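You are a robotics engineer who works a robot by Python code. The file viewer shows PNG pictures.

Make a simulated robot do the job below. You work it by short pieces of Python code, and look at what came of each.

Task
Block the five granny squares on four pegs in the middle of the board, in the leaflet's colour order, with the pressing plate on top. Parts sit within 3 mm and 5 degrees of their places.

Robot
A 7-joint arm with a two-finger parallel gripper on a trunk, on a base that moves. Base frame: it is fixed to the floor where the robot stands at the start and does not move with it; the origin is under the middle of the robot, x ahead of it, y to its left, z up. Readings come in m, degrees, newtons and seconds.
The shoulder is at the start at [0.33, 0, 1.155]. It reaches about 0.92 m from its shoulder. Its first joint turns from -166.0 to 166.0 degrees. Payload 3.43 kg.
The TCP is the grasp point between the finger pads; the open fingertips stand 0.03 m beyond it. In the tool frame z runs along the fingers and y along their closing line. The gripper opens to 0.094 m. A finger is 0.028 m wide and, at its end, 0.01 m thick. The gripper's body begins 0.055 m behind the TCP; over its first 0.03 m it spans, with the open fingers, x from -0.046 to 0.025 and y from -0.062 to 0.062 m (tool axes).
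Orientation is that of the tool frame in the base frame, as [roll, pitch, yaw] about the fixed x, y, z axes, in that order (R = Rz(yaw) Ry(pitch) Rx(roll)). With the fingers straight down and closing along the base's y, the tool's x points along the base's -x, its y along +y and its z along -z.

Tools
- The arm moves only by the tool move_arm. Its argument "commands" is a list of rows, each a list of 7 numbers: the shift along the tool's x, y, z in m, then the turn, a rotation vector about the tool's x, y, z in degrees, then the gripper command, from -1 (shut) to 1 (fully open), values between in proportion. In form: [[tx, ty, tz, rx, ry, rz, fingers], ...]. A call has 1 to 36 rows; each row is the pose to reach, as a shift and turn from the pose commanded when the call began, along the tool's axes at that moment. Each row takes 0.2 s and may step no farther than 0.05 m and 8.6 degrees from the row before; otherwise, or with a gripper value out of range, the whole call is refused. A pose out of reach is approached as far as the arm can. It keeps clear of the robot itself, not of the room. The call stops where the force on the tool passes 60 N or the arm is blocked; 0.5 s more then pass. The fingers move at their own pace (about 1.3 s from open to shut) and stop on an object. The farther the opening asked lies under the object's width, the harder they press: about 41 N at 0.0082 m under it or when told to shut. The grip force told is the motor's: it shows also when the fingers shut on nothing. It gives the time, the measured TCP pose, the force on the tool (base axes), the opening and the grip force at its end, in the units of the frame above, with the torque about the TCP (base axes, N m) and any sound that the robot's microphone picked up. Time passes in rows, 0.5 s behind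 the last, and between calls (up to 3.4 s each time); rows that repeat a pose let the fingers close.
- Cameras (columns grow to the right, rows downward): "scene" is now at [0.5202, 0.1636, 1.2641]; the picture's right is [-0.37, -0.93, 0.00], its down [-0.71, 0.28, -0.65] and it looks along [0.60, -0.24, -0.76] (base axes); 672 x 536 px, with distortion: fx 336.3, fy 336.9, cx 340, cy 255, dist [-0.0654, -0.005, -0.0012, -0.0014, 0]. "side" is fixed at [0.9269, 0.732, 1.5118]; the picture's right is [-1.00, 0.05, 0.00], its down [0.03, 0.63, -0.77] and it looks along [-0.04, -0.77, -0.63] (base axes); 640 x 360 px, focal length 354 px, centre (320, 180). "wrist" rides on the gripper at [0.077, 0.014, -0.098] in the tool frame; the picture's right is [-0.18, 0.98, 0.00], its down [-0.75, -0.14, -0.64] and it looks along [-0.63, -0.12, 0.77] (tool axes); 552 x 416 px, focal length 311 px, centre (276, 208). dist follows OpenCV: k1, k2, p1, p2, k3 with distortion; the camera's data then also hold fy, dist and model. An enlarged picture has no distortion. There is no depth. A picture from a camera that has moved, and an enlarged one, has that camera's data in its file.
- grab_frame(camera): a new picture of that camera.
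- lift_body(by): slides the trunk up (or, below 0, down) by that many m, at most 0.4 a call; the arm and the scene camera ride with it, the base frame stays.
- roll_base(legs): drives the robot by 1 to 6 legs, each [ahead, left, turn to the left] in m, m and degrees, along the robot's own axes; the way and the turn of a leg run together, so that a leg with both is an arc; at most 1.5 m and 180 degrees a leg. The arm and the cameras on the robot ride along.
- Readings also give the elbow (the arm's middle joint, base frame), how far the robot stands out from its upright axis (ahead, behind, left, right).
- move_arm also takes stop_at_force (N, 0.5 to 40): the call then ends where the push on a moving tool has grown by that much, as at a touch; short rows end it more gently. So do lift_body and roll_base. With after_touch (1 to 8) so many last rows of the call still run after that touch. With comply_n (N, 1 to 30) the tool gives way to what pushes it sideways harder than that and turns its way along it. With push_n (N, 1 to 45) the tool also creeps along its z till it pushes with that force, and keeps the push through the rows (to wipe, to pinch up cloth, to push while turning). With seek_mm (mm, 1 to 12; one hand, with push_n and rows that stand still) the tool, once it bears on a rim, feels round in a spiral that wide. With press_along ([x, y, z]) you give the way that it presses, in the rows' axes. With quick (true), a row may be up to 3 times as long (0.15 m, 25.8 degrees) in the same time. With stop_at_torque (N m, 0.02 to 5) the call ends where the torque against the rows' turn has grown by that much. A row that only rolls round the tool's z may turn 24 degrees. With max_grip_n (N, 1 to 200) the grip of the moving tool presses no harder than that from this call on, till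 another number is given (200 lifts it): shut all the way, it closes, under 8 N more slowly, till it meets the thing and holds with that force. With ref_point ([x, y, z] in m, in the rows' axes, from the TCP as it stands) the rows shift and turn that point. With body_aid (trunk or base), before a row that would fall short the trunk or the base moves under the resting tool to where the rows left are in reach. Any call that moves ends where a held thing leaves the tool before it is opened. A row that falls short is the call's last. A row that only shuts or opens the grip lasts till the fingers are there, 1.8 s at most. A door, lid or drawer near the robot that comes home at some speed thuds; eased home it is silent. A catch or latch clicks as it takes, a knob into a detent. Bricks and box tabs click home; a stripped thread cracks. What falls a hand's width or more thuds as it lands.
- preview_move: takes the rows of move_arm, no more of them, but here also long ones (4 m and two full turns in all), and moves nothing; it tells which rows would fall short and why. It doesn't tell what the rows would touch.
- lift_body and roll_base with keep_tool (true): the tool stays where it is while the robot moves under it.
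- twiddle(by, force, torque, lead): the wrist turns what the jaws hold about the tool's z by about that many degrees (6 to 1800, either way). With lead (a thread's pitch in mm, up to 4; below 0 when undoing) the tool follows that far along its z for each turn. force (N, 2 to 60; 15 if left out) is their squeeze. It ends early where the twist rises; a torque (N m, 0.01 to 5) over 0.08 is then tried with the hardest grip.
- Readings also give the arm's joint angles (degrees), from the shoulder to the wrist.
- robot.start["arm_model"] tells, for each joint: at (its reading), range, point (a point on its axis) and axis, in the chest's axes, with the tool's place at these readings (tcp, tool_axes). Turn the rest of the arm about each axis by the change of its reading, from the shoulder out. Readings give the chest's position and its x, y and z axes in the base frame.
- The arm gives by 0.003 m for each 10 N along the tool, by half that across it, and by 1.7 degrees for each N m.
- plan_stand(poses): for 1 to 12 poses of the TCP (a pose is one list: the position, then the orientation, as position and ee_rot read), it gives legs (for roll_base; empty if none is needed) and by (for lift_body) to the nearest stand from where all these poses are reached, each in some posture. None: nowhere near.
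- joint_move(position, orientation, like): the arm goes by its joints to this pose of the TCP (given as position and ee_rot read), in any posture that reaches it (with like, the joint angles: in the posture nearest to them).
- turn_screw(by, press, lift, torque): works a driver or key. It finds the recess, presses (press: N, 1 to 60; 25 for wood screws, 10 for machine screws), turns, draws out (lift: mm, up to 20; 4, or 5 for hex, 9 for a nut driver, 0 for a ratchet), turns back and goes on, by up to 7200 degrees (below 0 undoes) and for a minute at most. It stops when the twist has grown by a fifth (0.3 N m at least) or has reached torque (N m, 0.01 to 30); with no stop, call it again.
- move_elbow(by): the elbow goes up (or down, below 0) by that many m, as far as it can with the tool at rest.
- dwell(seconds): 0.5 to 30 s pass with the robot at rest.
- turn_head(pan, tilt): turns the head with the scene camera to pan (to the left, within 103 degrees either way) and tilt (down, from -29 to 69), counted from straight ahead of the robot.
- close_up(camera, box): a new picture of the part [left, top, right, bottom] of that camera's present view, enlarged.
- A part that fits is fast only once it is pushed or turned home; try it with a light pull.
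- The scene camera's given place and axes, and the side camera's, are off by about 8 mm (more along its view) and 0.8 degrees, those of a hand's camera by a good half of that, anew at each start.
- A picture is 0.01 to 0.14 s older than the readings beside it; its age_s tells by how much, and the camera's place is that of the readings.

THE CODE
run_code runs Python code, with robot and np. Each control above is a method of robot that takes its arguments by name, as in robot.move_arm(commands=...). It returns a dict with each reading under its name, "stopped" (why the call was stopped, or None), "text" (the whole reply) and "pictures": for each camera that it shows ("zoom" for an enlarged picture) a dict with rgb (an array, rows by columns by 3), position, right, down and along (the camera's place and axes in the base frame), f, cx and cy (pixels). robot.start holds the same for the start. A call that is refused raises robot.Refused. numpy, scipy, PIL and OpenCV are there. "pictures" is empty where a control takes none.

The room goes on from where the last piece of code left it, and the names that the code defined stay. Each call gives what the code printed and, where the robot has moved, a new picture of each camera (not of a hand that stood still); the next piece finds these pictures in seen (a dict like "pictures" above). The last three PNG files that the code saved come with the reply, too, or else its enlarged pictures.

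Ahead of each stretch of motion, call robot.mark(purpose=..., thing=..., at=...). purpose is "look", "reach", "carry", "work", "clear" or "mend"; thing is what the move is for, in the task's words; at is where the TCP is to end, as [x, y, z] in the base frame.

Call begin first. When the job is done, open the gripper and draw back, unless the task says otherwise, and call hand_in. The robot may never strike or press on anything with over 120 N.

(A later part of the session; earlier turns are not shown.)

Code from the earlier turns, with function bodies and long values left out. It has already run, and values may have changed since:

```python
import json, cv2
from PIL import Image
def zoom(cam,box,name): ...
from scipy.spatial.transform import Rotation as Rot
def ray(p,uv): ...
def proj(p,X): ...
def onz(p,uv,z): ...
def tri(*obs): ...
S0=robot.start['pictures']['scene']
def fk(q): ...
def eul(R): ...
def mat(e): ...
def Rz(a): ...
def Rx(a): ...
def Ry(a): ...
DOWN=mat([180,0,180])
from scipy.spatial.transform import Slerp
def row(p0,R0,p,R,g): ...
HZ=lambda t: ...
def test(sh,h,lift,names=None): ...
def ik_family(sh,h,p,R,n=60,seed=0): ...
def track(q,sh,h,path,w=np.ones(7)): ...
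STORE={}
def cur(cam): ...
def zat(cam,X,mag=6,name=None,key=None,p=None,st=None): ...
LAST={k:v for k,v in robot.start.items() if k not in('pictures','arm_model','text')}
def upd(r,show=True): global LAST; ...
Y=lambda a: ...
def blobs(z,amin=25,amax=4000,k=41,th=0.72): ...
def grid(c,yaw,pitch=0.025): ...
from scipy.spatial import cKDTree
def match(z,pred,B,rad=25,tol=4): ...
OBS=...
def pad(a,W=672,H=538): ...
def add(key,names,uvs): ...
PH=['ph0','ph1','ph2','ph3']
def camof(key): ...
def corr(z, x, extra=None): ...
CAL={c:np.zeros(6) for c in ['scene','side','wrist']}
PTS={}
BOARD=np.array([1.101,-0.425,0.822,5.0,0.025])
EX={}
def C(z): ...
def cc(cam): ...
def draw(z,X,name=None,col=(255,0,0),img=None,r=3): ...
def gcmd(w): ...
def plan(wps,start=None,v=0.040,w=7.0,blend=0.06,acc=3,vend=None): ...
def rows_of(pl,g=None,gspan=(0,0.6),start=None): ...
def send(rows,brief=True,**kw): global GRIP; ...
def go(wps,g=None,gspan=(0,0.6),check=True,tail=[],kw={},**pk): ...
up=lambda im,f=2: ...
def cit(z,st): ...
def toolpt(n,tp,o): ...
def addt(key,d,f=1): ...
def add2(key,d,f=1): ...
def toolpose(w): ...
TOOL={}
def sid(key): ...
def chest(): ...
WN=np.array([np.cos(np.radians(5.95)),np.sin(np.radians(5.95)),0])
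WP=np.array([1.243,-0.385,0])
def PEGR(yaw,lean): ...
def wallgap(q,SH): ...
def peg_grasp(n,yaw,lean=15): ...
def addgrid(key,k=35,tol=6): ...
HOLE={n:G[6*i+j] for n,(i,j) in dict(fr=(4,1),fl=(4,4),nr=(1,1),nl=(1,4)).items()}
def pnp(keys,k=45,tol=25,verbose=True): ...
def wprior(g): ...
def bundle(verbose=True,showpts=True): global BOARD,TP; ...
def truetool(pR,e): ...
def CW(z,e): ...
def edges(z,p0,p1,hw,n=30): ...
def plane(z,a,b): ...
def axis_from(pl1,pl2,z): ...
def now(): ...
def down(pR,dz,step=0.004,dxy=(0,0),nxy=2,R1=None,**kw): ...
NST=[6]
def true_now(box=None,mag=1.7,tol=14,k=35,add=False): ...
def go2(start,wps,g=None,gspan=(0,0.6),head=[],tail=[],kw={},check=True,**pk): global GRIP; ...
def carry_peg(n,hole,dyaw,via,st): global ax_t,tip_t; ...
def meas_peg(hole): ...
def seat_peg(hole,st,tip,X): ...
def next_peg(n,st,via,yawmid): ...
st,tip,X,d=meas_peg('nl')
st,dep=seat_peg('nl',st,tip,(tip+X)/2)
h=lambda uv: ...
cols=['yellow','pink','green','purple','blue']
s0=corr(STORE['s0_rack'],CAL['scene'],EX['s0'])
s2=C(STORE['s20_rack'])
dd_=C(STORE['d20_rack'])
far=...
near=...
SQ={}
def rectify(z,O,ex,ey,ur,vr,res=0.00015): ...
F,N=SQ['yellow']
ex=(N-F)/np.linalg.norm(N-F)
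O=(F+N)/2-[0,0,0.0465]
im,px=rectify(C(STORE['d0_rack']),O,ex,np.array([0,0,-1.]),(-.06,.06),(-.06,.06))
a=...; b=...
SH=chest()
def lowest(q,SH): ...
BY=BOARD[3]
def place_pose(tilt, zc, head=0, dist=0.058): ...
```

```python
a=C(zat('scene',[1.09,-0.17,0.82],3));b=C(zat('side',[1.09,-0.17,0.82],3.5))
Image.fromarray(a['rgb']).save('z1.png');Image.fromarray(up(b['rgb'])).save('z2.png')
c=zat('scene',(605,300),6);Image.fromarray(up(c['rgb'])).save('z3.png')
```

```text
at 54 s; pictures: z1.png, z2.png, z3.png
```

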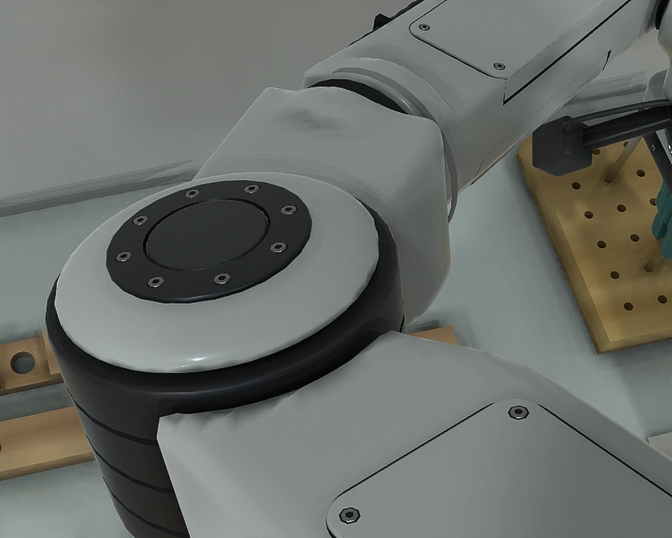

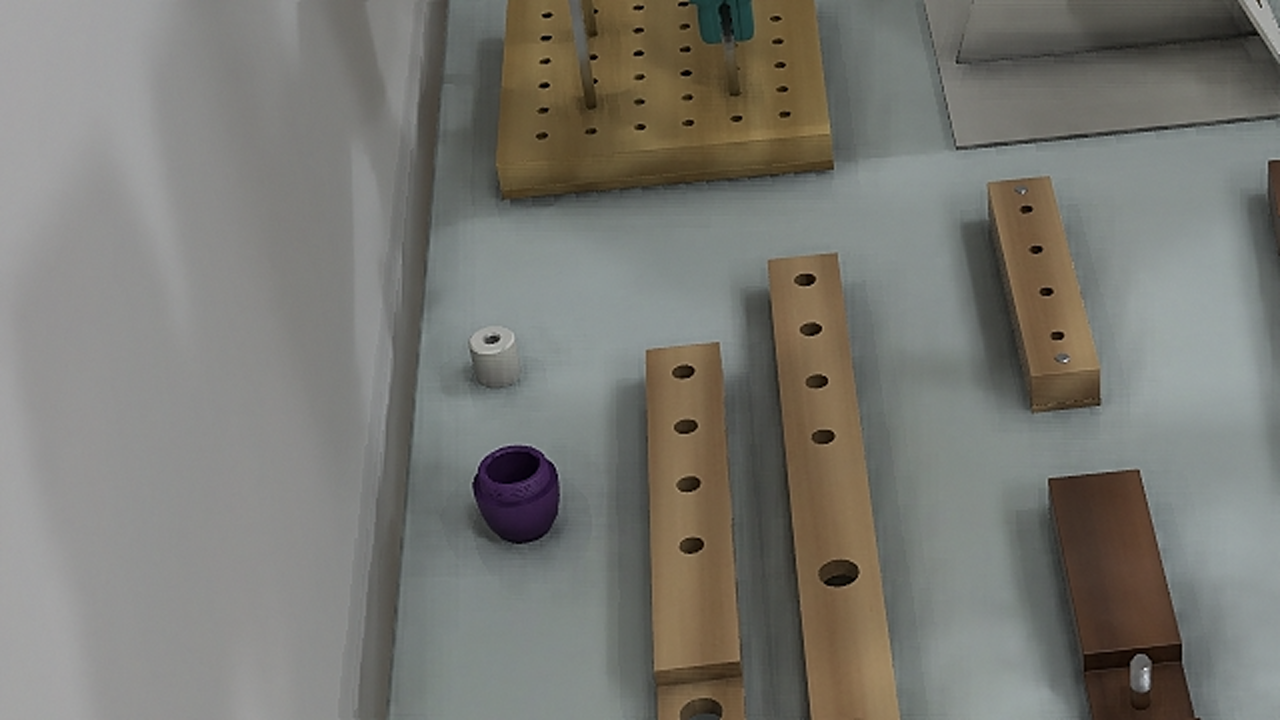

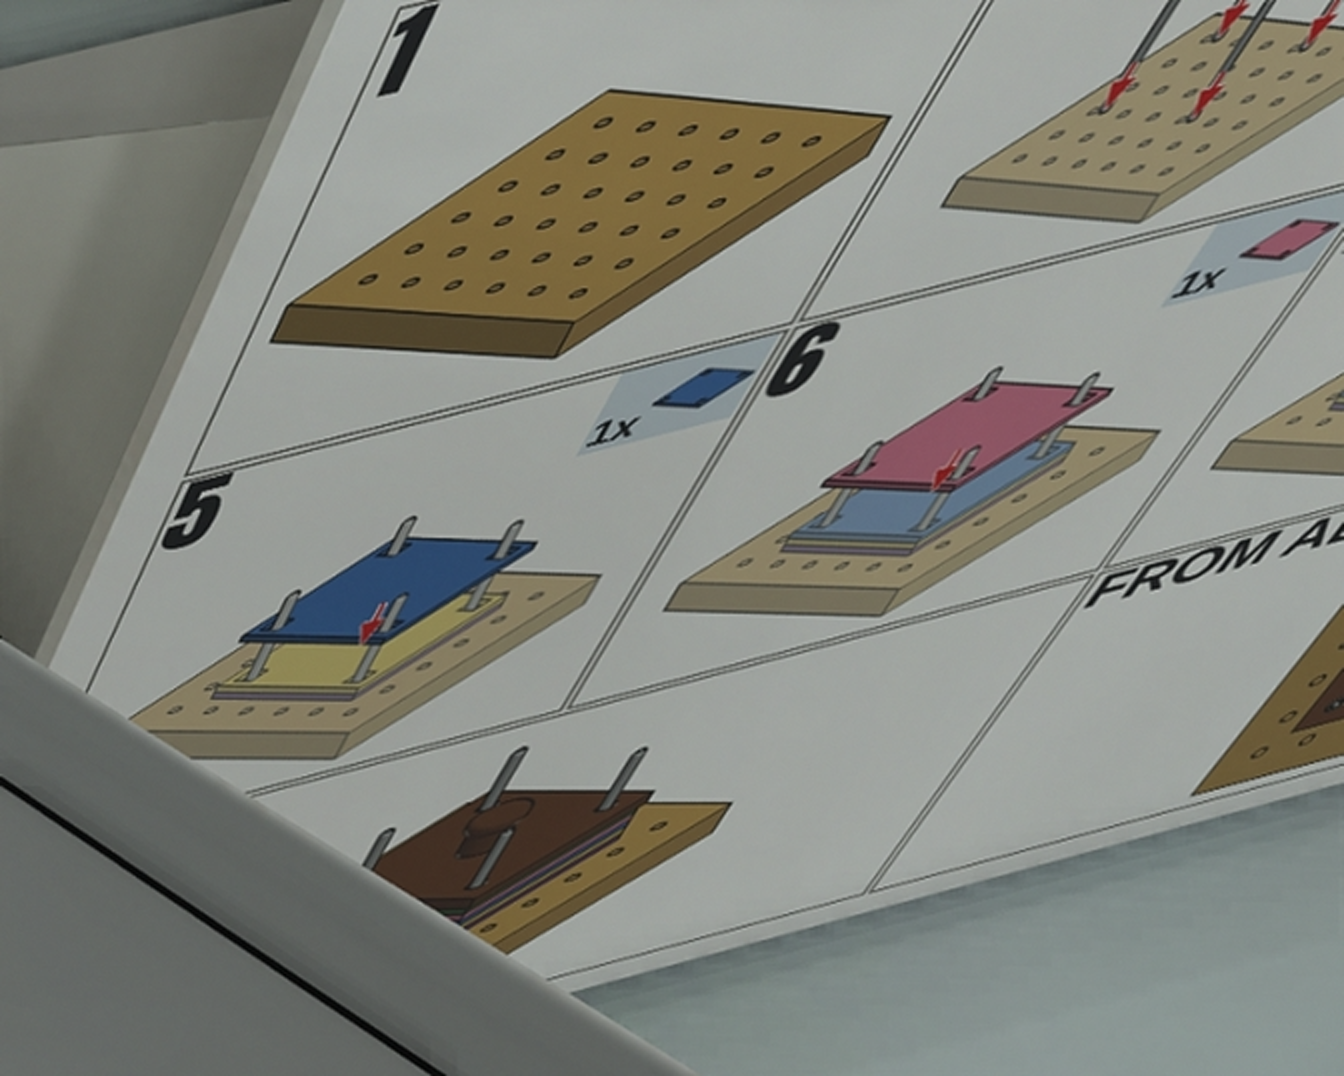

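```python
s0p=corr(STORE['s0_pegs'],CAL['scene'],EX['s0'])
A1=tri((s0p,(157,144)),(b,h((768,260))));A2=tri((s0p,(210,191)),(b,h((837,254))));print('bar A end',A1,A2)
zt=A1[0][2]
print('bar B end',onz(b,h((646,350)),zt),onz(b,h((719,343)),zt))
print('white',onz(b,h((496,375)),0.8023),'purple',onz(b,h((520,525)),0.8023),tri((C(dict(S0,cam='scene')),(337,153)),(b,h((516,462)))))
def sqgrasp(c,flip,ov=0.02):
    F,N=SQ[c];m=(F+N)/2
    return np.array([m[0],m[1],0.909+0.03-ov]),Rz(5.87+(180 if flip else 0))@DOWN
def place_pose(tilt,zc,flip,dist=0.06):
    Rs=Rz(BY)@Rx(-(90-tilt))@Rz(180 if flip else 0)@DOWN
    return np.array([BOARD[0],BOARD[1],zc])-Rs[:,2]*dist,Rs
for flip in (0,1):
    pg,Rg=sqgrasp('purple',flip)
    sol=[s for s in ik_family(SH,0,pg+[0,0,0.05],Rg,n=60) if s[0][5]>0 and s[0][2]>0 and s[0][1]>0]
    print('flip',flip);sol.sort(key=lambda s:s[0][2])
    for q,el in sol: print('   ',np.round(q),np.round(el,2))
    q=min(sol,key=lambda s:abs(s[0][2]-110))[0]
    pp,Rp=place_pose(12,0.838,flip)
    Rm=Slerp([0,1],Rot.from_matrix([Rg,Rp]))
    path=[(pg,Rg),(pg+[0,0,0.06],Rg),([0.83,0.04,1.03],Rm(0.25).as_matrix()),([0.93,-0.08,1.02],Rm(0.5).as_matrix()),([1.03,-0.22,0.99],Rm(0.8).as_matrix()),(pp+[0,0,0.09],Rp),(pp,Rp)]
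    for w_ in path:
        q=track(q,SH,0,[w_]);print('       ',lowest(q,SH),wallgap(q,SH))
```

```text
bar A end (array([ 1.0431, -0.2491,  0.8178]), [0.0, 0.0]) (array([ 1.0099, -0.2526,  0.8175]), [0.0002, 0.0002])
bar B end [ 1.096  -0.181   0.8178] [ 1.0626 -0.184   0.8178]
white [ 1.1682 -0.187   0.8023] purple [ 1.1437 -0.0795  0.8023] (array([ 1.1395, -0.0786,  0.8381]), [0.0004, 0.0004])
flip 0
    [-127.   69.  112.  134.  120.   89.  163.] [0.42 0.07 1.2 ]
    [-104.  109.  141.  134.  116.   41.  141.] [0.54 0.14 1.43]
    [-99. 112. 147. 134. 117.  35. 137.] [0.57 0.13 1.45]
    [-99. 112. 147. 134. 117.  35. 137.] [0.57 0.13 1.45]
[0.762 0.106 0.919] q [-127.   66.  118.  128.  126.   85.  165.] elbow [0.43 0.06 1.17] err 0.0
        [1.092 1.079 1.077] [0.414 0.387 0.362 0.382]
[0.762 0.106 0.979] q [-127.   70.  111.  135.  119.   90.  163.] elbow [0.42 0.07 1.2 ] err 0.0
        [1.152 1.139 1.137] [0.419 0.39  0.36  0.382]
[0.83 0.04 1.03] q [-117.   68.   96.  132.   93.   93.  157.] elbow [0.48 0.1  1.2 ] err 0.0
        [1.223 1.205 1.165] [0.369 0.335 0.296 0.32 ]
[ 0.93 -0.08  1.02] q [-101.   57.   93.  126.   85.   86.  148.] elbow [0.58 0.09 1.14] err 0.0
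        [1.205 1.184 1.116] [0.297 0.258 0.206 0.233]
[ 1.03 -0.22  0.99] q [-81.  43.  88. 110.  80.  75. 153.] elbow [0.67 0.03 1.07] err 0.0
        [1.142 1.12  1.021] [0.204 0.167 0.121 0.148]
[ 1.102 -0.369  0.94 ] q [-53.  35.  76.  88.  73.  63. 167.] elbow [ 0.76 -0.07  1.04] err 0.0
        [1.067 1.046 0.926] [0.12  0.094 0.072 0.091]
[ 1.102 -0.369  0.85 ] q [-70.  20.  85.  77.  83.  72. 172.] elbow [ 0.68 -0.14  0.99] err 0.281
        [0.924 0.903 0.783] [0.18  0.17  0.18  0.171]
flip 1
    [-133.   42.  100.  132.  134.  114.   -0.] [ 0.46 -0.02  1.06]
    [-125.   76.  116.  134.  118.   82.  -20.] [0.42 0.09 1.24]
    [-119.   89.  123.  134.  115.   67.  -27.] [0.45 0.12 1.31]
[0.762 0.106 0.919] q [-124.   72.  122.  129.  124.   79.  -19.] elbow [0.43 0.08 1.21] err 0.0
        [1.092 1.079 1.077] [0.422 0.392 0.36  0.398]
[0.762 0.106 0.979] q [-125.   77.  115.  135.  117.   83.  -20.] elbow [0.42 0.09 1.24] err 0.0
        [1.152 1.139 1.137] [0.425 0.394 0.359 0.398]
[0.83 0.04 1.03] q [-115.   75.  101.  132.   90.   85.  -23.] elbow [0.48 0.12 1.24] err 0.0
        [1.223 1.205 1.165] [0.369 0.336 0.296 0.336]
[ 0.93 -0.08  1.02] q [-100.   64.   97.  126.   82.   79.  -31.] elbow [0.58 0.11 1.18] err 0.0
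        [1.206 1.185 1.115] [0.296 0.257 0.206 0.249]
[ 1.03 -0.22  0.99] q [-81.  49.  93. 110.  76.  69. -26.] elbow [0.68 0.05 1.1 ] err 0.0
        [1.144 1.122 1.021] [0.201 0.166 0.122 0.164]
[ 1.102 -0.369  0.94 ] q [-54.  38.  80.  87.  69.  60. -12.] elbow [ 0.77 -0.06  1.05] err 0.0
        [1.068 1.047 0.927] [0.118 0.093 0.072 0.107]
[ 1.102 -0.369  0.85 ] q [-44.  35.  74.  67.  65.  64.   5.] elbow [ 0.78 -0.09  1.04] err 0.0
        [0.981 0.961 0.839] [0.088 0.077 0.086 0.107]
at 54 s; pictures: none, as the robot has not moved
```

```python
pg,Rg=sqgrasp('purple',1)
qe=track([-125,77,115,135,117,83,-20],SH,0,[(pg+[0,0,0.075],Rg)])
p,R=st
for s_,R_ in [([1.0,-0.28,0.98],R),([0.93,-0.15,0.99],R),([0.88,-0.08,1.0],PEGR(-110,15)),([0.93,-0.13,1.02],Rz(-10)@PEGR(-84,15))]:
    qs=track(LAST['joint angles'],SH,0,[(p+[0,0,0.07],R),(s_,R_)])
    T=[];dev=0;a=np.array(s_);bb=pg+[0,0,0.075];u=(bb-a)/np.linalg.norm(bb-a)
    for t in np.linspace(0,1,11):
        pp,RR,pts,_=fk(qs+(qe-qs)*t);pp=pp+SH;T.append(pp);v=pp-a;dev=max(dev,np.linalg.norm(v-np.clip(v@u,0,np.linalg.norm(bb-a))*u))
    T=np.array(T);print(T.round(2).T,'dev',round(dev,3),'wall',((WP-T)@WN).min().round(3),'len',np.linalg.norm(np.diff(T,axis=0),axis=1).sum().round(2))
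```

```text
[0.762 0.106 0.994] q [-125.   78.  113.  136.  115.   84.  -21.] elbow [0.42 0.09 1.25] err 0.0
[ 1.066 -0.389  0.964] q [-36.  67.  95.  89. -74. -72.  31.] elbow [ 0.9  -0.05  1.19] err 0.0
[ 1.   -0.28  0.98] q [-58.  69. 100. 107. -75. -74.  34.] elbow [0.81 0.05 1.2 ] err 0.0
[[ 1.    1.07  1.11  1.13  1.11  1.07  1.02  0.96  0.9   0.83  0.76]
 [-0.28 -0.24 -0.2  -0.17 -0.15 -0.15 -0.13 -0.1  -0.05  0.02  0.11]
 [ 0.98  0.98  1.01  1.06  1.09  1.1   1.09  1.05  1.01  0.99  0.99]] dev 0.196 wall 0.091 len 0.72
[ 1.066 -0.389  0.964] q [-36.  67.  95.  89. -74. -72.  31.] elbow [ 0.9  -0.05  1.19] err 0.0
[ 0.93 -0.15  0.99] q [-82.  74. 106. 116. -79. -73.  49.] elbow [0.68 0.12 1.23] err 0.0
[[ 0.93  0.99  1.04  1.06  1.05  1.02  0.98  0.93  0.87  0.82  0.76]
 [-0.15 -0.11 -0.08 -0.07 -0.07 -0.09 -0.09 -0.08 -0.04  0.03  0.11]
 [ 0.99  0.99  1.01  1.05  1.09  1.1   1.09  1.05  1.01  0.99  0.99]] dev 0.172 wall 0.152 len 0.63
[ 1.066 -0.389  0.964] q [-36.  67.  95.  89. -74. -72.  31.] elbow [ 0.9  -0.05  1.19] err 0.0
[ 0.88 -0.08  1.  ] q [-92.  79. 109. 116. -87. -77.  86.] elbow [0.62 0.14 1.26] err 0.0
[[ 0.88  0.94  0.99  1.02  1.02  1.    0.96  0.91  0.86  0.81  0.76]
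 [-0.08 -0.04 -0.01 -0.   -0.01 -0.04 -0.06 -0.06 -0.03  0.03  0.11]
 [ 1.    0.98  1.    1.04  1.07  1.09  1.08  1.05  1.01  0.99  0.99]] dev 0.174 wall 0.18 len 0.61
[ 1.066 -0.389  0.964] q [-36.  67.  95.  89. -74. -72.  31.] elbow [ 0.9  -0.05  1.19] err 0.0
[ 0.93 -0.13  1.02] q [-83.  76. 103. 115. -85. -77.  62.] elbow [0.68 0.13 1.25] err 0.0
[[ 0.93  0.99  1.04  1.06  1.06  1.03  0.98  0.93  0.88  0.82  0.76]
 [-0.13 -0.09 -0.06 -0.04 -0.05 -0.07 -0.08 -0.07 -0.04  0.03  0.11]
 [ 1.02  1.01  1.03  1.07  1.1   1.11  1.1   1.06  1.02  0.99  0.99]] dev 0.17 wall 0.146 len 0.63
at 54 s; pictures: none, as the robot has not moved
```

```python
p,R=st
robot.mark(purpose='clear',thing='peg',at=(p+[0,0,0.07]).tolist())
send([[0,0,0,0,0,0,gcmd(0.018)]])
hov=pg+[0,0,0.07]
robot.mark(purpose='reach',thing='purple granny square',at=hov.tolist())
r=go2(st,[(p+[0,0,0.08],R),([0.95,-0.19,1.0],R)],blend=0.03,v=0.04)
if r is not None and r['stopped'] is None:
    zat('scene',[1.107,-0.427,0.86],5,'z1.png',key='s21_pegs');zat('side',[1.107,-0.427,0.86],6,'z2.png',key='d21_pegs')
    try:
        r=upd(robot.joint_move(position=hov.tolist(),orientation=eul(Rg).tolist(),like=[float(x) for x in qe]))
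    except robot.Refused as e: print('refused',e)
```

```text
1 rows; {'t': 54.5, 'position': [1.0667, -0.3891, 0.8924], 'ee_rot': [179.7, 14.8, 95.7], 'ft_force': [0.8, -1.2, -0.2], 'torque': [-0.02, 0.0, 0.0], 'opening': 0.0178, 'finger_force': 0.0, 'elbow': [0.8868, -0.0644, 1.1626], 'joint angles': [-35.3, 61.4, 98.2, 82.2, -70.6, -66.6, 34.9]} stopped: None
   ['mean force: [-0.15, -0.64, 0.26]', "joints allow a turn about the tool's z of: [140.0, -230.0]"]
11 rows; {'t': 57.2, 'position': [0.9489, -0.1897, 1.0002], 'ee_rot': [-179.9, 14.7, 95.9], 'ft_force': [0.7, 0.0, 0.3], 'torque': [-0.02, -0.02, -0.02], 'opening': 0.0178, 'finger_force': 0.0, 'elbow': [0.7276, 0.1102, 1.2241], 'joint angles': [-74.9, 72.8, 103.4, 115.8, -78.5, -74.9, 42.0]} stopped: None
   ["joints allow a turn about the tool's z of: [130.0, -230.0]"]
t: 63.4
position: [0.7616, 0.1062, 0.9891]
ee_rot: [180.0, 0.2, 6.0]
ft_force: [-0.6, 1.1, -0.2]
torque: [-0.02, 0.02, 0.0]
opening: 0.0178
finger_force: 0.1
joint angles: [-124.4, 78.9, 113.9, 135.4, 115.0, 82.0, -21.2]
elbow: [0.4241, 0.0974, 1.2592]
trunk travel left (down, up): [-0.538, 0.072]
robot x, y, heading: [0.2688, -0.2203, 0.0]
stands out: [0.597, 0.45, 0.393, 0.334]
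chest position: [0.5995, -0.2204, 1.3418]
chest axes: [[1.0, -0.0007, -0.0001], [0.0007, 1.0, -0.0002], [0.0001, 0.0002, 1.0]]
head pan, tilt: [-7.9, 68.0]
at 63 s; pictures: scene, wrist, side, z1.png, z2.png
```

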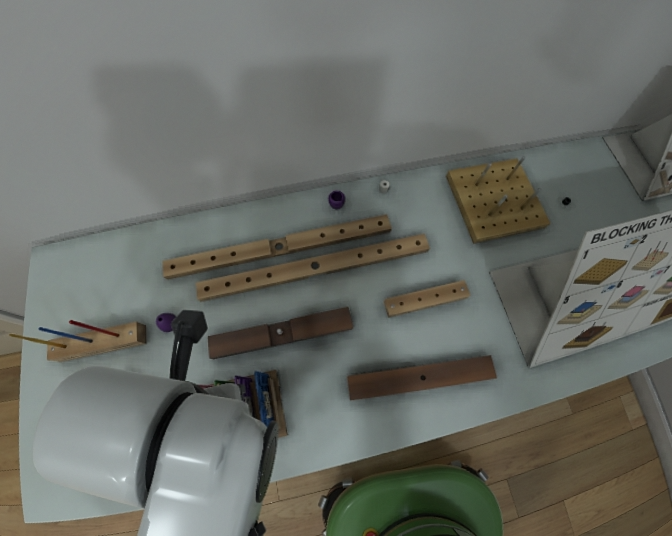

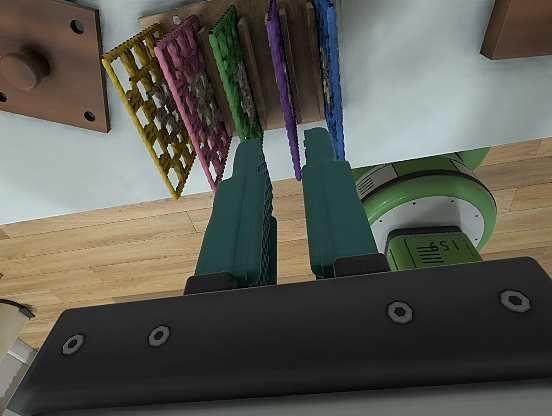

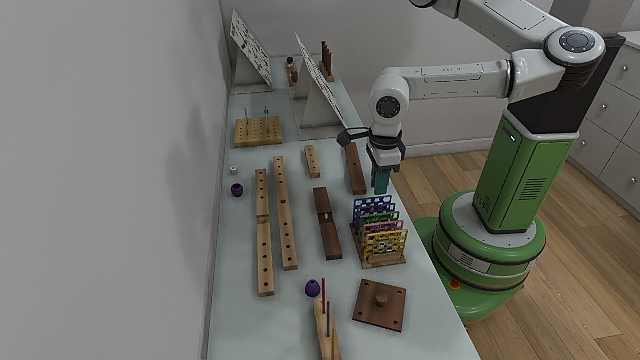

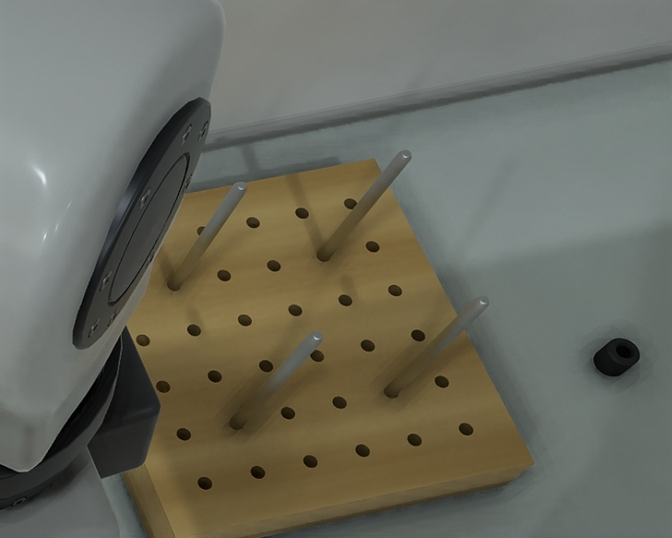

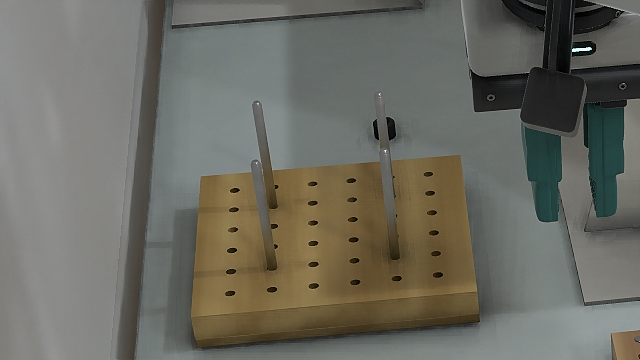

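```python
sp=C(STORE['s21_pegs']);dp=C(STORE['d21_pegs'])
TOP={}
for n,a_,b_ in [('fl',(241,186),(255,161)),('fr',(406,154),(257,102)),('nl',(319,336),(386,150)),('nr',(484,300),(379,93))]:
    TOP[n],e_=tri((sp,a_),(dp,b_));print(n,TOP[n],TOP[n]-HOLE[n],e_)
a=zat('wrist',(230,105),1.9,key='w22_a')
X=np.array([x for c in cols for x in SQ[c]])
a2=zat('wrist',(55,70),3,key='w22_p')
Image.fromarray(up(draw(C(a),X,r=2))).save('z1.png');Image.fromarray(up(draw(C(a2),np.array([PTS[k] for k in PH]),r=2))).save('z2.png')
print(now()[0]-hov)
```

```text
fl [ 1.1409 -0.3855  0.8982] [-0.0005  0.0006  0.0739] [0.0, 0.0]
fr [ 1.148  -0.4603  0.8983] [-0.0004  0.0005  0.074 ] [0.0002, 0.0002]
nl [ 1.065  -0.3947  0.8978] [-0.0017 -0.0015  0.0735] [0.0007, 0.0007]
nr [ 1.0735 -0.4674  0.8979] [-0.0002  0.0005  0.0736] [0.0003, 0.0003]
[ 0.0007 -0.0002 -0.0005]
at 63 s; pictures: z1.png, z2.png
```

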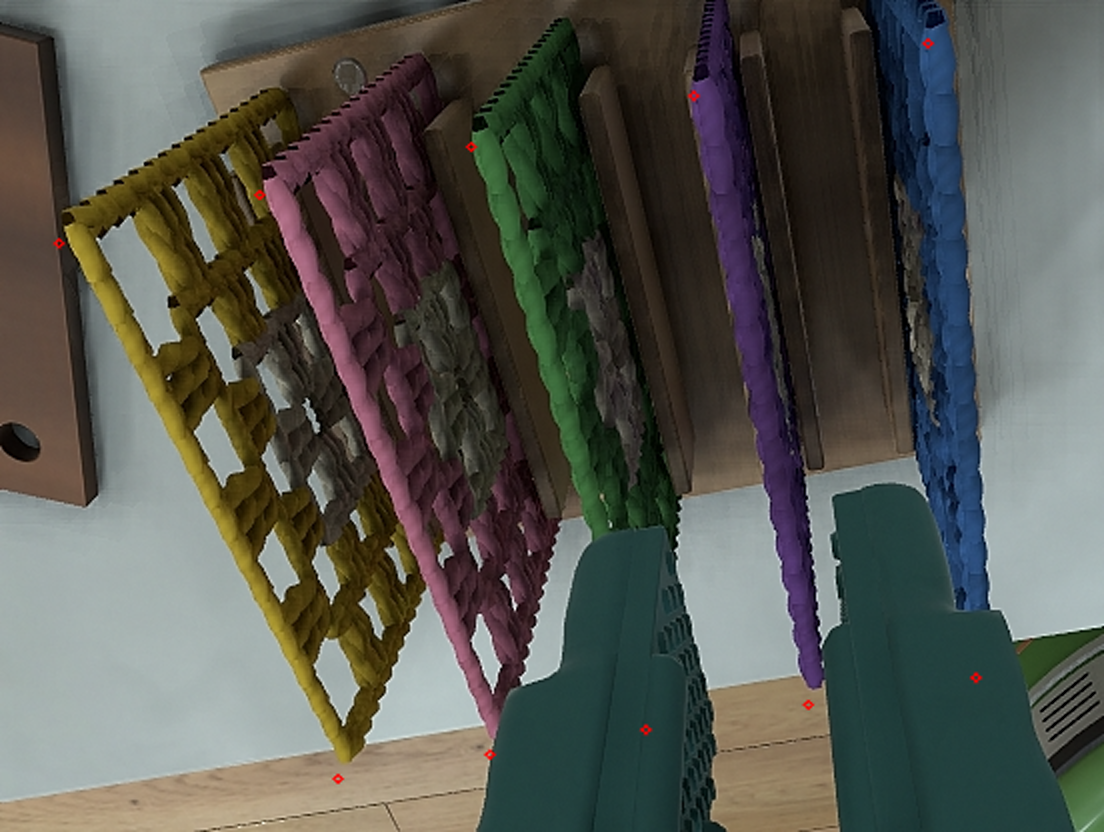

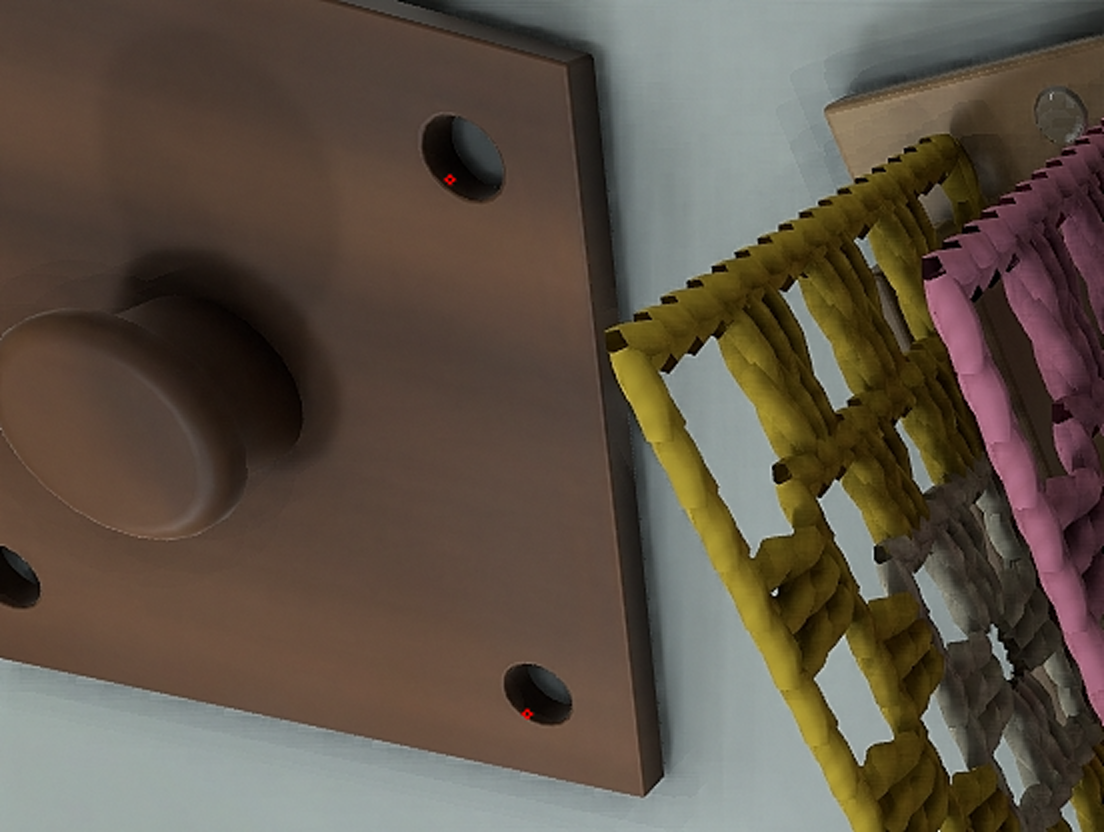

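```python
for i,c in enumerate(cols):
    for key,kk in (('s0_rack','s0'),('s20_rack','s2'),('d20_rack','d')):
        add2(key,{c+'F':far[kk][i],c+'N':near[kk][i]},2)
add2('w22_a',{'yellowF':(68,218),'pinkF':(269,171),'greenF':(480,122),'purpleF':(701,71),'blueF':(934,18),'yellowN':(347,760),'purpleN':(813,686)},2)
add2('w22_p',{'ph1':(463,157),'ph2':(538,693),'yellowF':(614,339),'pinkF':(933,267)},2)
TOOL['22']=toolpose(STORE['w22_a'])
def addgrid2(key,k=35,tol=2.0):
    z=STORE[key];B=blobs(z,k=k);G=grid(BOARD[:3],BOARD[3],BOARD[4]);pr=proj(CW(z,EX[key.split('_')[0]]) if key[0]=='w' else C(z),G)
    dd,ii=cKDTree(pr).query(B[:,:2]);ok=dd<tol
    for bb,i in zip(B[ok],ii[ok]): OBS.append((key,('g',int(i)),bb[:2]))
    return ok.sum()
print([(k,addgrid2(k,35,0.6)) for k in ['w%d_b'%i for i in range(7,NST[0]+1)]])
b=zat('side',[0.762,0.106,1.03],4,key='d22_a');Image.fromarray(up(b['rgb'])).save('z1.png')
bundle()
NST[0]=22
```

```text
[('w7_b', np.int64(11)), ('w8_b', np.int64(18)), ('w9_b', np.int64(17)), ('w10_b', np.int64(15)), ('w11_b', np.int64(13)), ('w12_b', np.int64(12)), ('w13_b', np.int64(12)), ('w14_b', np.int64(6)), ('w15_b', np.int64(21)), ('w16_b', np.int64(20))]
scene [ 1.6 -0.3  1. ] [ 0.21  0.19 -0.71] sd [0.5 0.5 0.8] [0.03 0.03 0.04]
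side [-3.1  4.9 -4.2] [ 0.08 -0.16  0.67] sd [1.  0.9 1.1] [0.04 0.05 0.04]
wrist [-3.2 -0.9  6. ] [ 0.11 -0.76  0.19] sd [0.1 0.5 0.5] [0.03 0.04 0.03]
board [ 1.1078 -0.4275  0.8234  5.3877  0.025 ] sd [0.0002 0.0003 0.0006 0.0423 0.    ]
tp [ 0.0136  0.0007  0.0298  0.0245 -0.0637  0.0216  0.0394]
{'d0_board': 0.11, 'd0_pegs': 0.63, 'd0_plate': 0.35, 'd20_rack': 0.48, 'd3_a': 0.44, 'd5_b': 0.52, 's0_board': 0.09, 's0_pegs': 0.57, 's0_plate': 0.25, 's0_rack': 0.35, 's1_board': 0.08, 's1_pegs': 0.6, 's1_plate': 0.16, 's20_rack': 0.39, 's2_board': 0.07, 's2_pegs': 0.48, 's2_plate': 0.26, 's3_a': 0.5, 's5_a': 0.45, 'w10_b': 0.08, 'w11_b': 0.08, 'w12_b': 0.06, 'w13_b': 0.07, 'w14_b': 0.16, 'w15_b': 0.08, 'w16_b': 0.09, 'w22_a': 0.31, 'w22_p': 0.35, 'w2_fl': 1.17, 'w2_fr': 0.64, 'w3_a': 0.69, 'w3_b': 0.09, 'w3_s1': 0.45, 'w3_s2': 0.25, 'w4_a': 0.62, 'w4_b': 0.09, 'w5_b': 0.08, 'w7_b': 0.07, 'w8_b': 0.08, 'w9_b': 0.07}
{'w10': ([0.2, 0.0, 0.0], [0.04, -0.1, 0.01]), 'w11': ([0.4, -1.1, 0.5], [-0.03, -0.06, 0.08]), 'w12': ([-1.6, -0.6, 0.1], [-0.08, 0.04, -0.0]), 'w13': ([-0.6, -0.3, 0.1], [-0.03, -0.06, -0.07]), 'w14': ([-0.6, -1.3, -0.1], [-0.02, -0.01, -0.0]), 'w15': ([-0.4, -0.3, -0.1], [-0.06, -0.0, -0.05]), 'w16': ([-1.2, -0.8, -0.9], [-0.13, -0.01, 0.08]), 'w2': ([-0.5, 0.1, 0.1], [0.07, 0.08, -0.01]), 'w22': ([-1.1, 0.2, 1.6], [0.07, 0.05, -0.03]), 'w3': ([0.7, -1.1, -0.0], [-0.01, 0.04, -0.04]), 'w4': ([0.4, -0.2, -1.1], [-0.02, 0.01, 0.01]), 'w5': ([0.8, 0.9, -1.6], [0.0, -0.09, 0.02]), 'w7': ([-1.2, -0.3, -0.0], [-0.06, -0.07, -0.06]), 'w8': ([0.0, -0.7, -0.3], [-0.04, 0.01, -0.04]), 'w9': ([0.6, 0.2, -0.4], [0.04, -0.08, -0.0])}
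blueF [0.8137 0.0808 0.9059]
blueN [0.7169 0.0708 0.9068]
greenF [0.8076 0.1404 0.9058]
greenN [0.7106 0.1305 0.9067]
pb0 [ 0.9063 -0.1736  0.8213]
pb1 [ 0.9099 -0.2084  0.8215]
pb2 [ 0.9135 -0.2427  0.8218]
pb3 [ 0.9172 -0.2775  0.8218]
ph0 [0.8292 0.3347 0.8072]
ph1 [0.8042 0.264  0.8073]
ph2 [0.7334 0.289  0.8073]
ph3 [0.7585 0.3598 0.8072]
pinkF [0.8044 0.1702 0.9061]
pinkN [0.7075 0.1602 0.9068]
pt0 [ 0.9065 -0.1736  0.8925]
pt1 [ 0.91   -0.2082  0.8932]
pt2 [ 0.9136 -0.243   0.8931]
pt3 [ 0.9172 -0.2778  0.893 ]
purpleF [0.8107 0.1106 0.906 ]
purpleN [0.7138 0.1006 0.9068]
sc0 [ 0.9046 -0.156   0.8215]
sc1 [ 0.9191 -0.2952  0.8218]
yellowF [0.8013 0.1999 0.9063]
yellowN [0.7045 0.1901 0.9068]
at 63 s; pictures: z1.png
```

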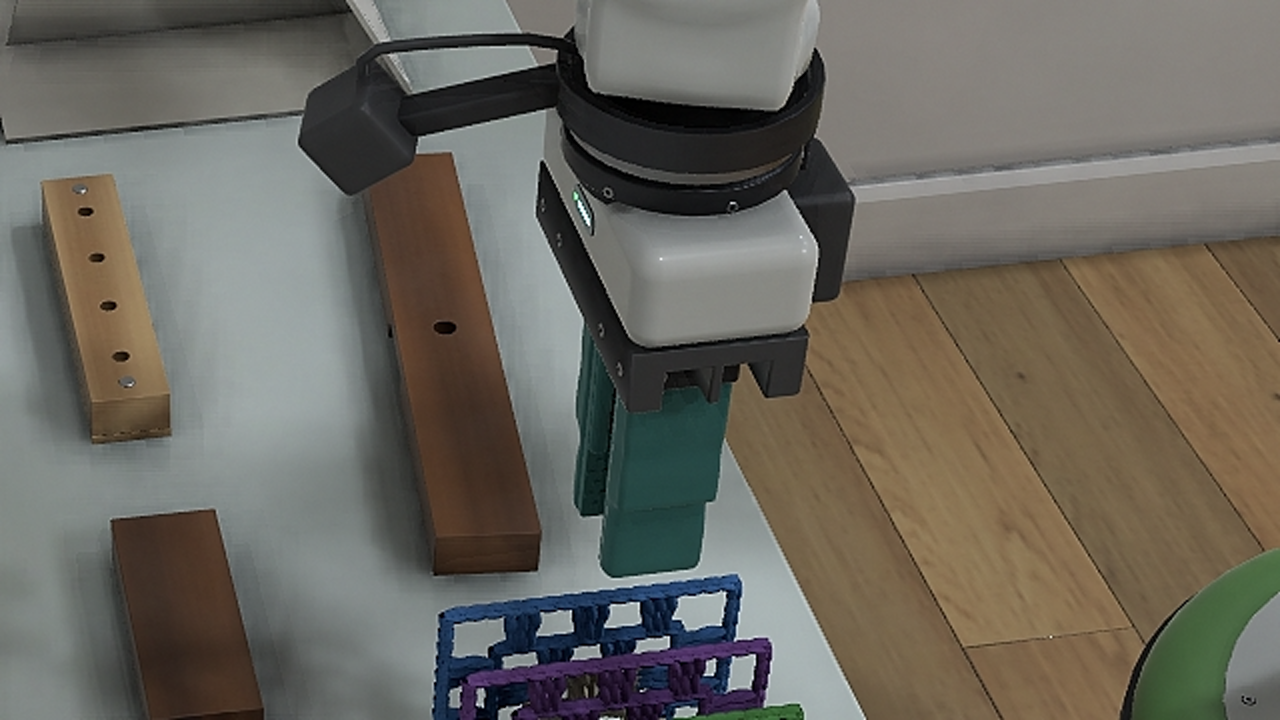

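```python
OV=0.016;DIST=0.05+0.03-OV
def sqpose(c):
    F,N=PTS[c+'F'],PTS[c+'N'];m=(F+N)/2
    return np.array([m[0],m[1],0.8578]),Rz(5.87+180)@DOWN
def sqgrasp(c):
    m,R=sqpose(c);return m+[0,0,DIST],R
st=truetool(TOOL['22'],EX['w22']);pg,Rg=sqgrasp('purple');print(st[0],pg,eul(st[1]),eul(Rg))
o,d=ray(C(STORE['d22_a']),h((300,140)));print('camera box reaches',(o+d*(0.10-o[1])/d[1])-st[0])
robot.mark(purpose='reach',thing='purple granny square',at=pg.tolist())
r=go2(st,[(pg+[0,0,0.03],Rg),(pg,Rg)],v=0.022,blend=0.02)
a=zat('wrist',(285,150),1.5,key='w23_a');b=zat('side',pg,5,key='d23_a')
X=np.array([PTS[c+s] for c in cols for s in 'FN'])
Image.fromarray(up(draw(C(a),X,r=2))).save('z1.png');Image.fromarray(up(b['rgb'])).save('z2.png')
print(now()[0]-pg)
```

```text
[0.7621 0.1064 0.9896] [0.7622 0.1056 0.9218] [-179.9759    0.1381    5.9177] [180.     0.     5.87]
camera box reaches [ 0.1021 -0.0064  0.1082]
6 rows; {'t': 64.9, 'position': [0.7614, 0.1054, 0.9205], 'ee_rot': [180.0, 0.2, 6.0], 'ft_force': [0.4, 0.1, 0.4], 'torque': [-0.02, -0.02, -0.04], 'opening': 0.0178, 'finger_force': 0.0, 'elbow': [0.4319, 0.0895, 1.2183], 'joint angles': [-123.6, 73.6, 122.2, 128.7, 123.5, 77.3, -19.7]} stopped: None
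   ["joints allow a turn about the tool's z of: [210.0, -180.0]"]
[ 0.     -0.0001 -0.0012]
at 65 s; pictures: scene, wrist, side, z1.png, z2.png
```

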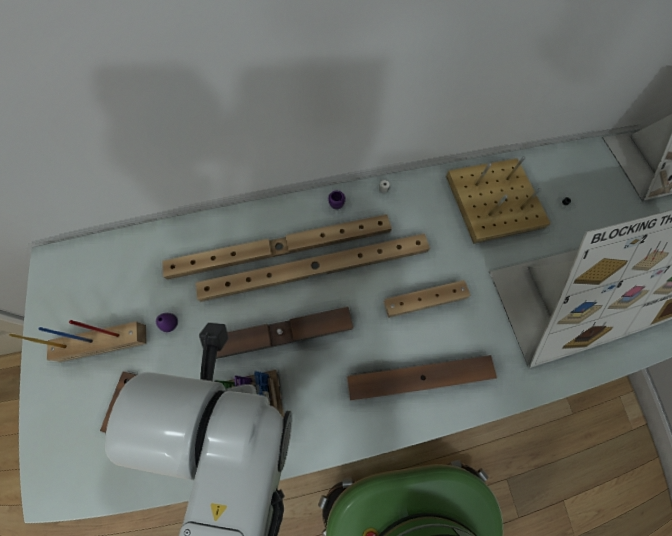

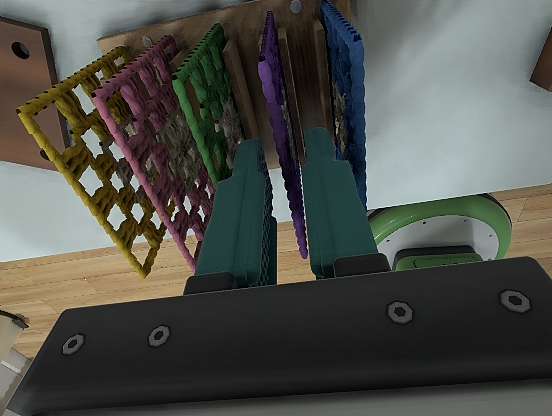

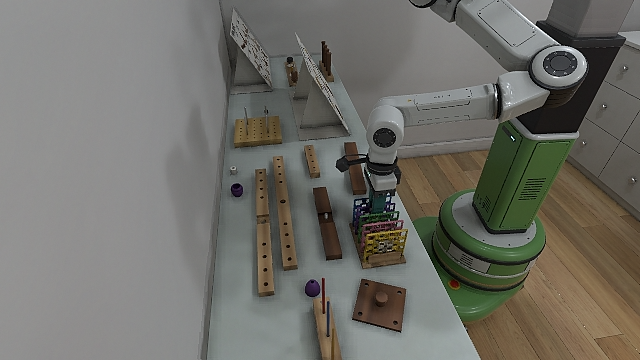

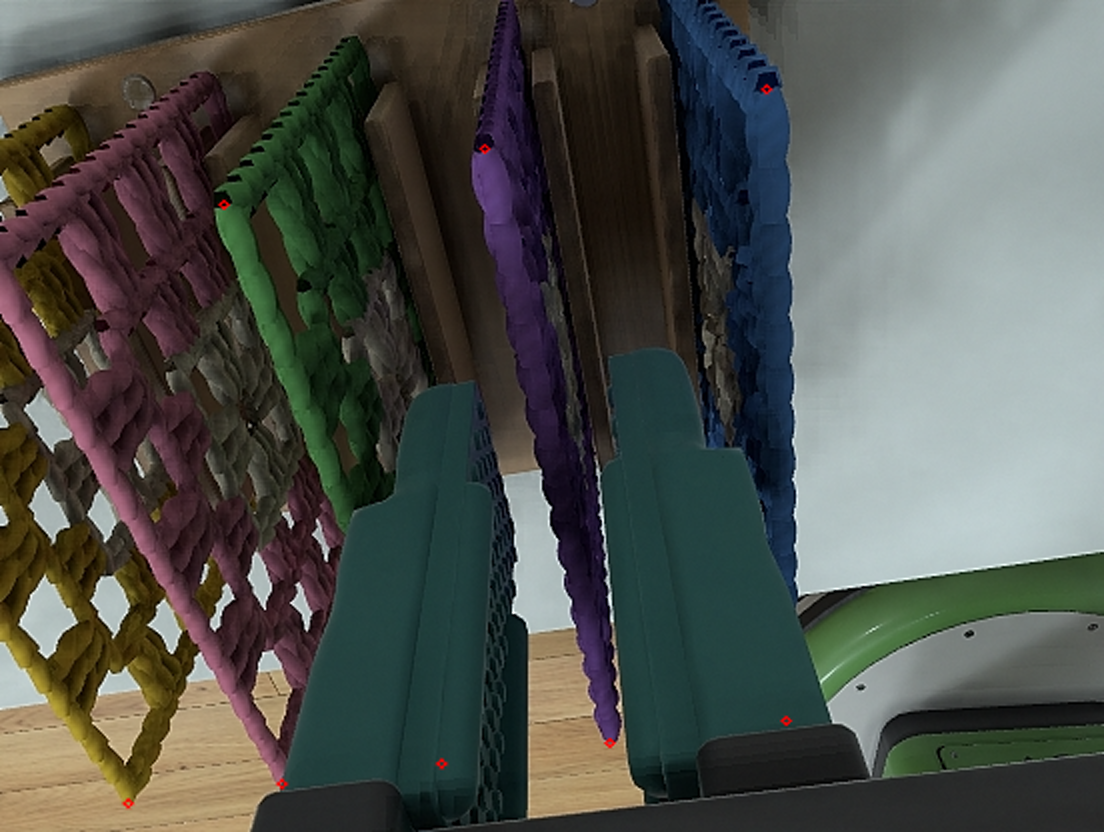

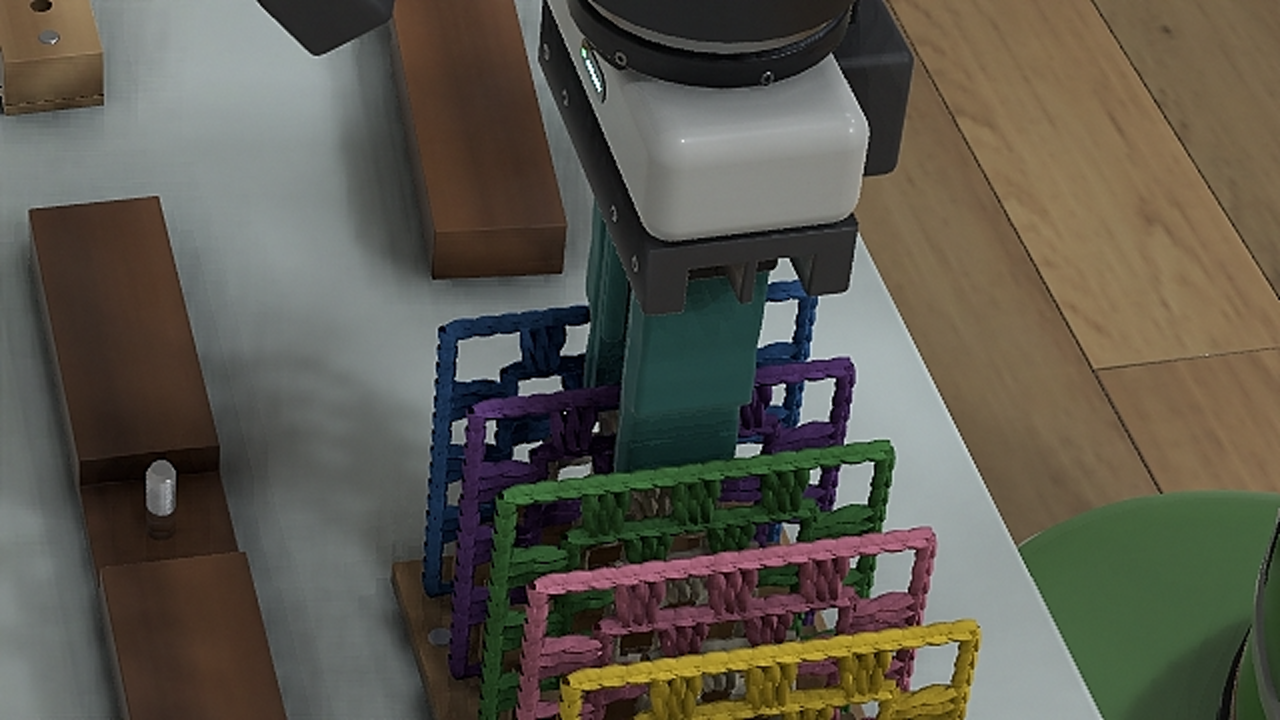

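```python
TILT=14
BY=BOARD[3];BX_=Rz(BY)[:,0];BY_=Rz(BY)[:,1];BC=BOARD[:3].copy()
def HR(tilt): return Rz(BY)@Rx(-(90-tilt))@Rz(180)@DOWN
def carry_sq(c,st,shift=-0.001):
    global sq_t,sqR_t
    p,R=st;m,Rs=sqpose(c)
    sq_t=R.T@(m-p);sq_t[1]=0
    robot.mark(purpose='reach',thing=c+' granny square',at=p.tolist())
    r=send([[0,0,0,0,0,0,-1]])
    if not(0.001<r['opening']<0.007 and r['finger_force']>30): print('grip?');return
    Rp=HR(TILT);hov=np.array([BC[0],BC[1],0.921])+shift*BY_-Rp@sq_t
    Rm=Slerp([0,1],Rot.from_matrix([R,Rp]))
    wps=[(p+[0,0,0.125],R),([0.93,-0.06,1.04],Rm(0.45).as_matrix()),(hov+[-0.01,0.03,0.045],Rm(0.97).as_matrix()),(hov,Rp)]
    pk=dict(blend=[0.025,0.12,0.035],v=0.04)
    pl=plan(wps,start=st,**pk)
    cs=np.array([[pp+RR@(sq_t+np.array([x,0,z])) for x in(-.05,.05) for z in(-.05,.05)] for pp,RR,s in pl])
    near_pegs=cs[np.abs(cs[:,:,1]-BC[1]).min(1)<0.06]
    print('rows',len(pl),'lowest over pegs',near_pegs[:,:,2].min().round(4))
    robot.mark(purpose='carry',thing=c+' granny square',at=(hov-[0,0,0.08]).tolist())
    go2(st,wps,**pk)
    return hov,Rp
st=now();st=((st[0]+pg)/2,st[1])
hov,Rp=carry_sq('purple',st)
def sqmodel(p,R):
    cor=np.array([p+R@(sq_t+np.array([x,0,z])*0.0486) for x,z in[(-1,-1),(1,-1),(1,1),(-1,1)]])
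    hol=np.array([p+R@(sq_t+np.array([x,0,z])*0.0375) for x,z in[(-1,-1),(1,-1),(1,1),(-1,1)]])
    return cor,hol
p,R=now();print(p-hov,np.degrees(Rot.from_matrix(R@Rp.T).as_rotvec()))
cor,hol=sqmodel(p,R)
a=C(zat('scene',cor.mean(0),6,key='s24_a'));b=C(zat('side',cor.mean(0),6,key='d24_a'))
Image.fromarray(up(draw(a,np.r_[cor,hol],r=2))).save('z1.png');Image.fromarray(up(draw(b,np.r_[cor,hol],r=2))).save('z2.png')
```

```text
1 rows; {'t': 65.9, 'position': [0.7615, 0.1057, 0.9202], 'ee_rot': [179.9, -0.1, 5.8], 'ft_force': [-0.7, -0.3, 0.6], 'torque': [-0.03, 0.01, -0.02], 'opening': 0.004, 'finger_force': 41.4, 'elbow': [0.4333, 0.0884, 1.2164], 'joint angles': [-123.7, 73.6, 122.2, 128.7, 123.7, 77.0, -19.5]} stopped: None
   ['mean force: [0.11, 0.0, 0.33]', "joints allow a turn about the tool's z of: [210.0, -180.0]"]
rows 22 lowest over pegs 0.9089
22 rows; {'t': 70.8, 'position': [1.1001, -0.3679, 0.9388], 'ee_rot': [104.1, -0.1, 5.1], 'ft_force': [0.2, 0.1, -0.1], 'torque': [0.01, 0.02, 0.02], 'opening': 0.004, 'finger_force': 40.8, 'elbow': [0.7683, -0.0485, 1.058], 'joint angles': [-54.6, 38.8, 82.3, 88.4, 70.3, 58.6, -13.0]} stopped: None
   ["joints allow a turn about the tool's z of: [180.0, -220.0]"]
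[-0.0018 -0.0007  0.0018] [ 0.1324 -0.1336 -0.2384]
at 71 s; pictures: scene, wrist, side, z1.png, z2.png
```

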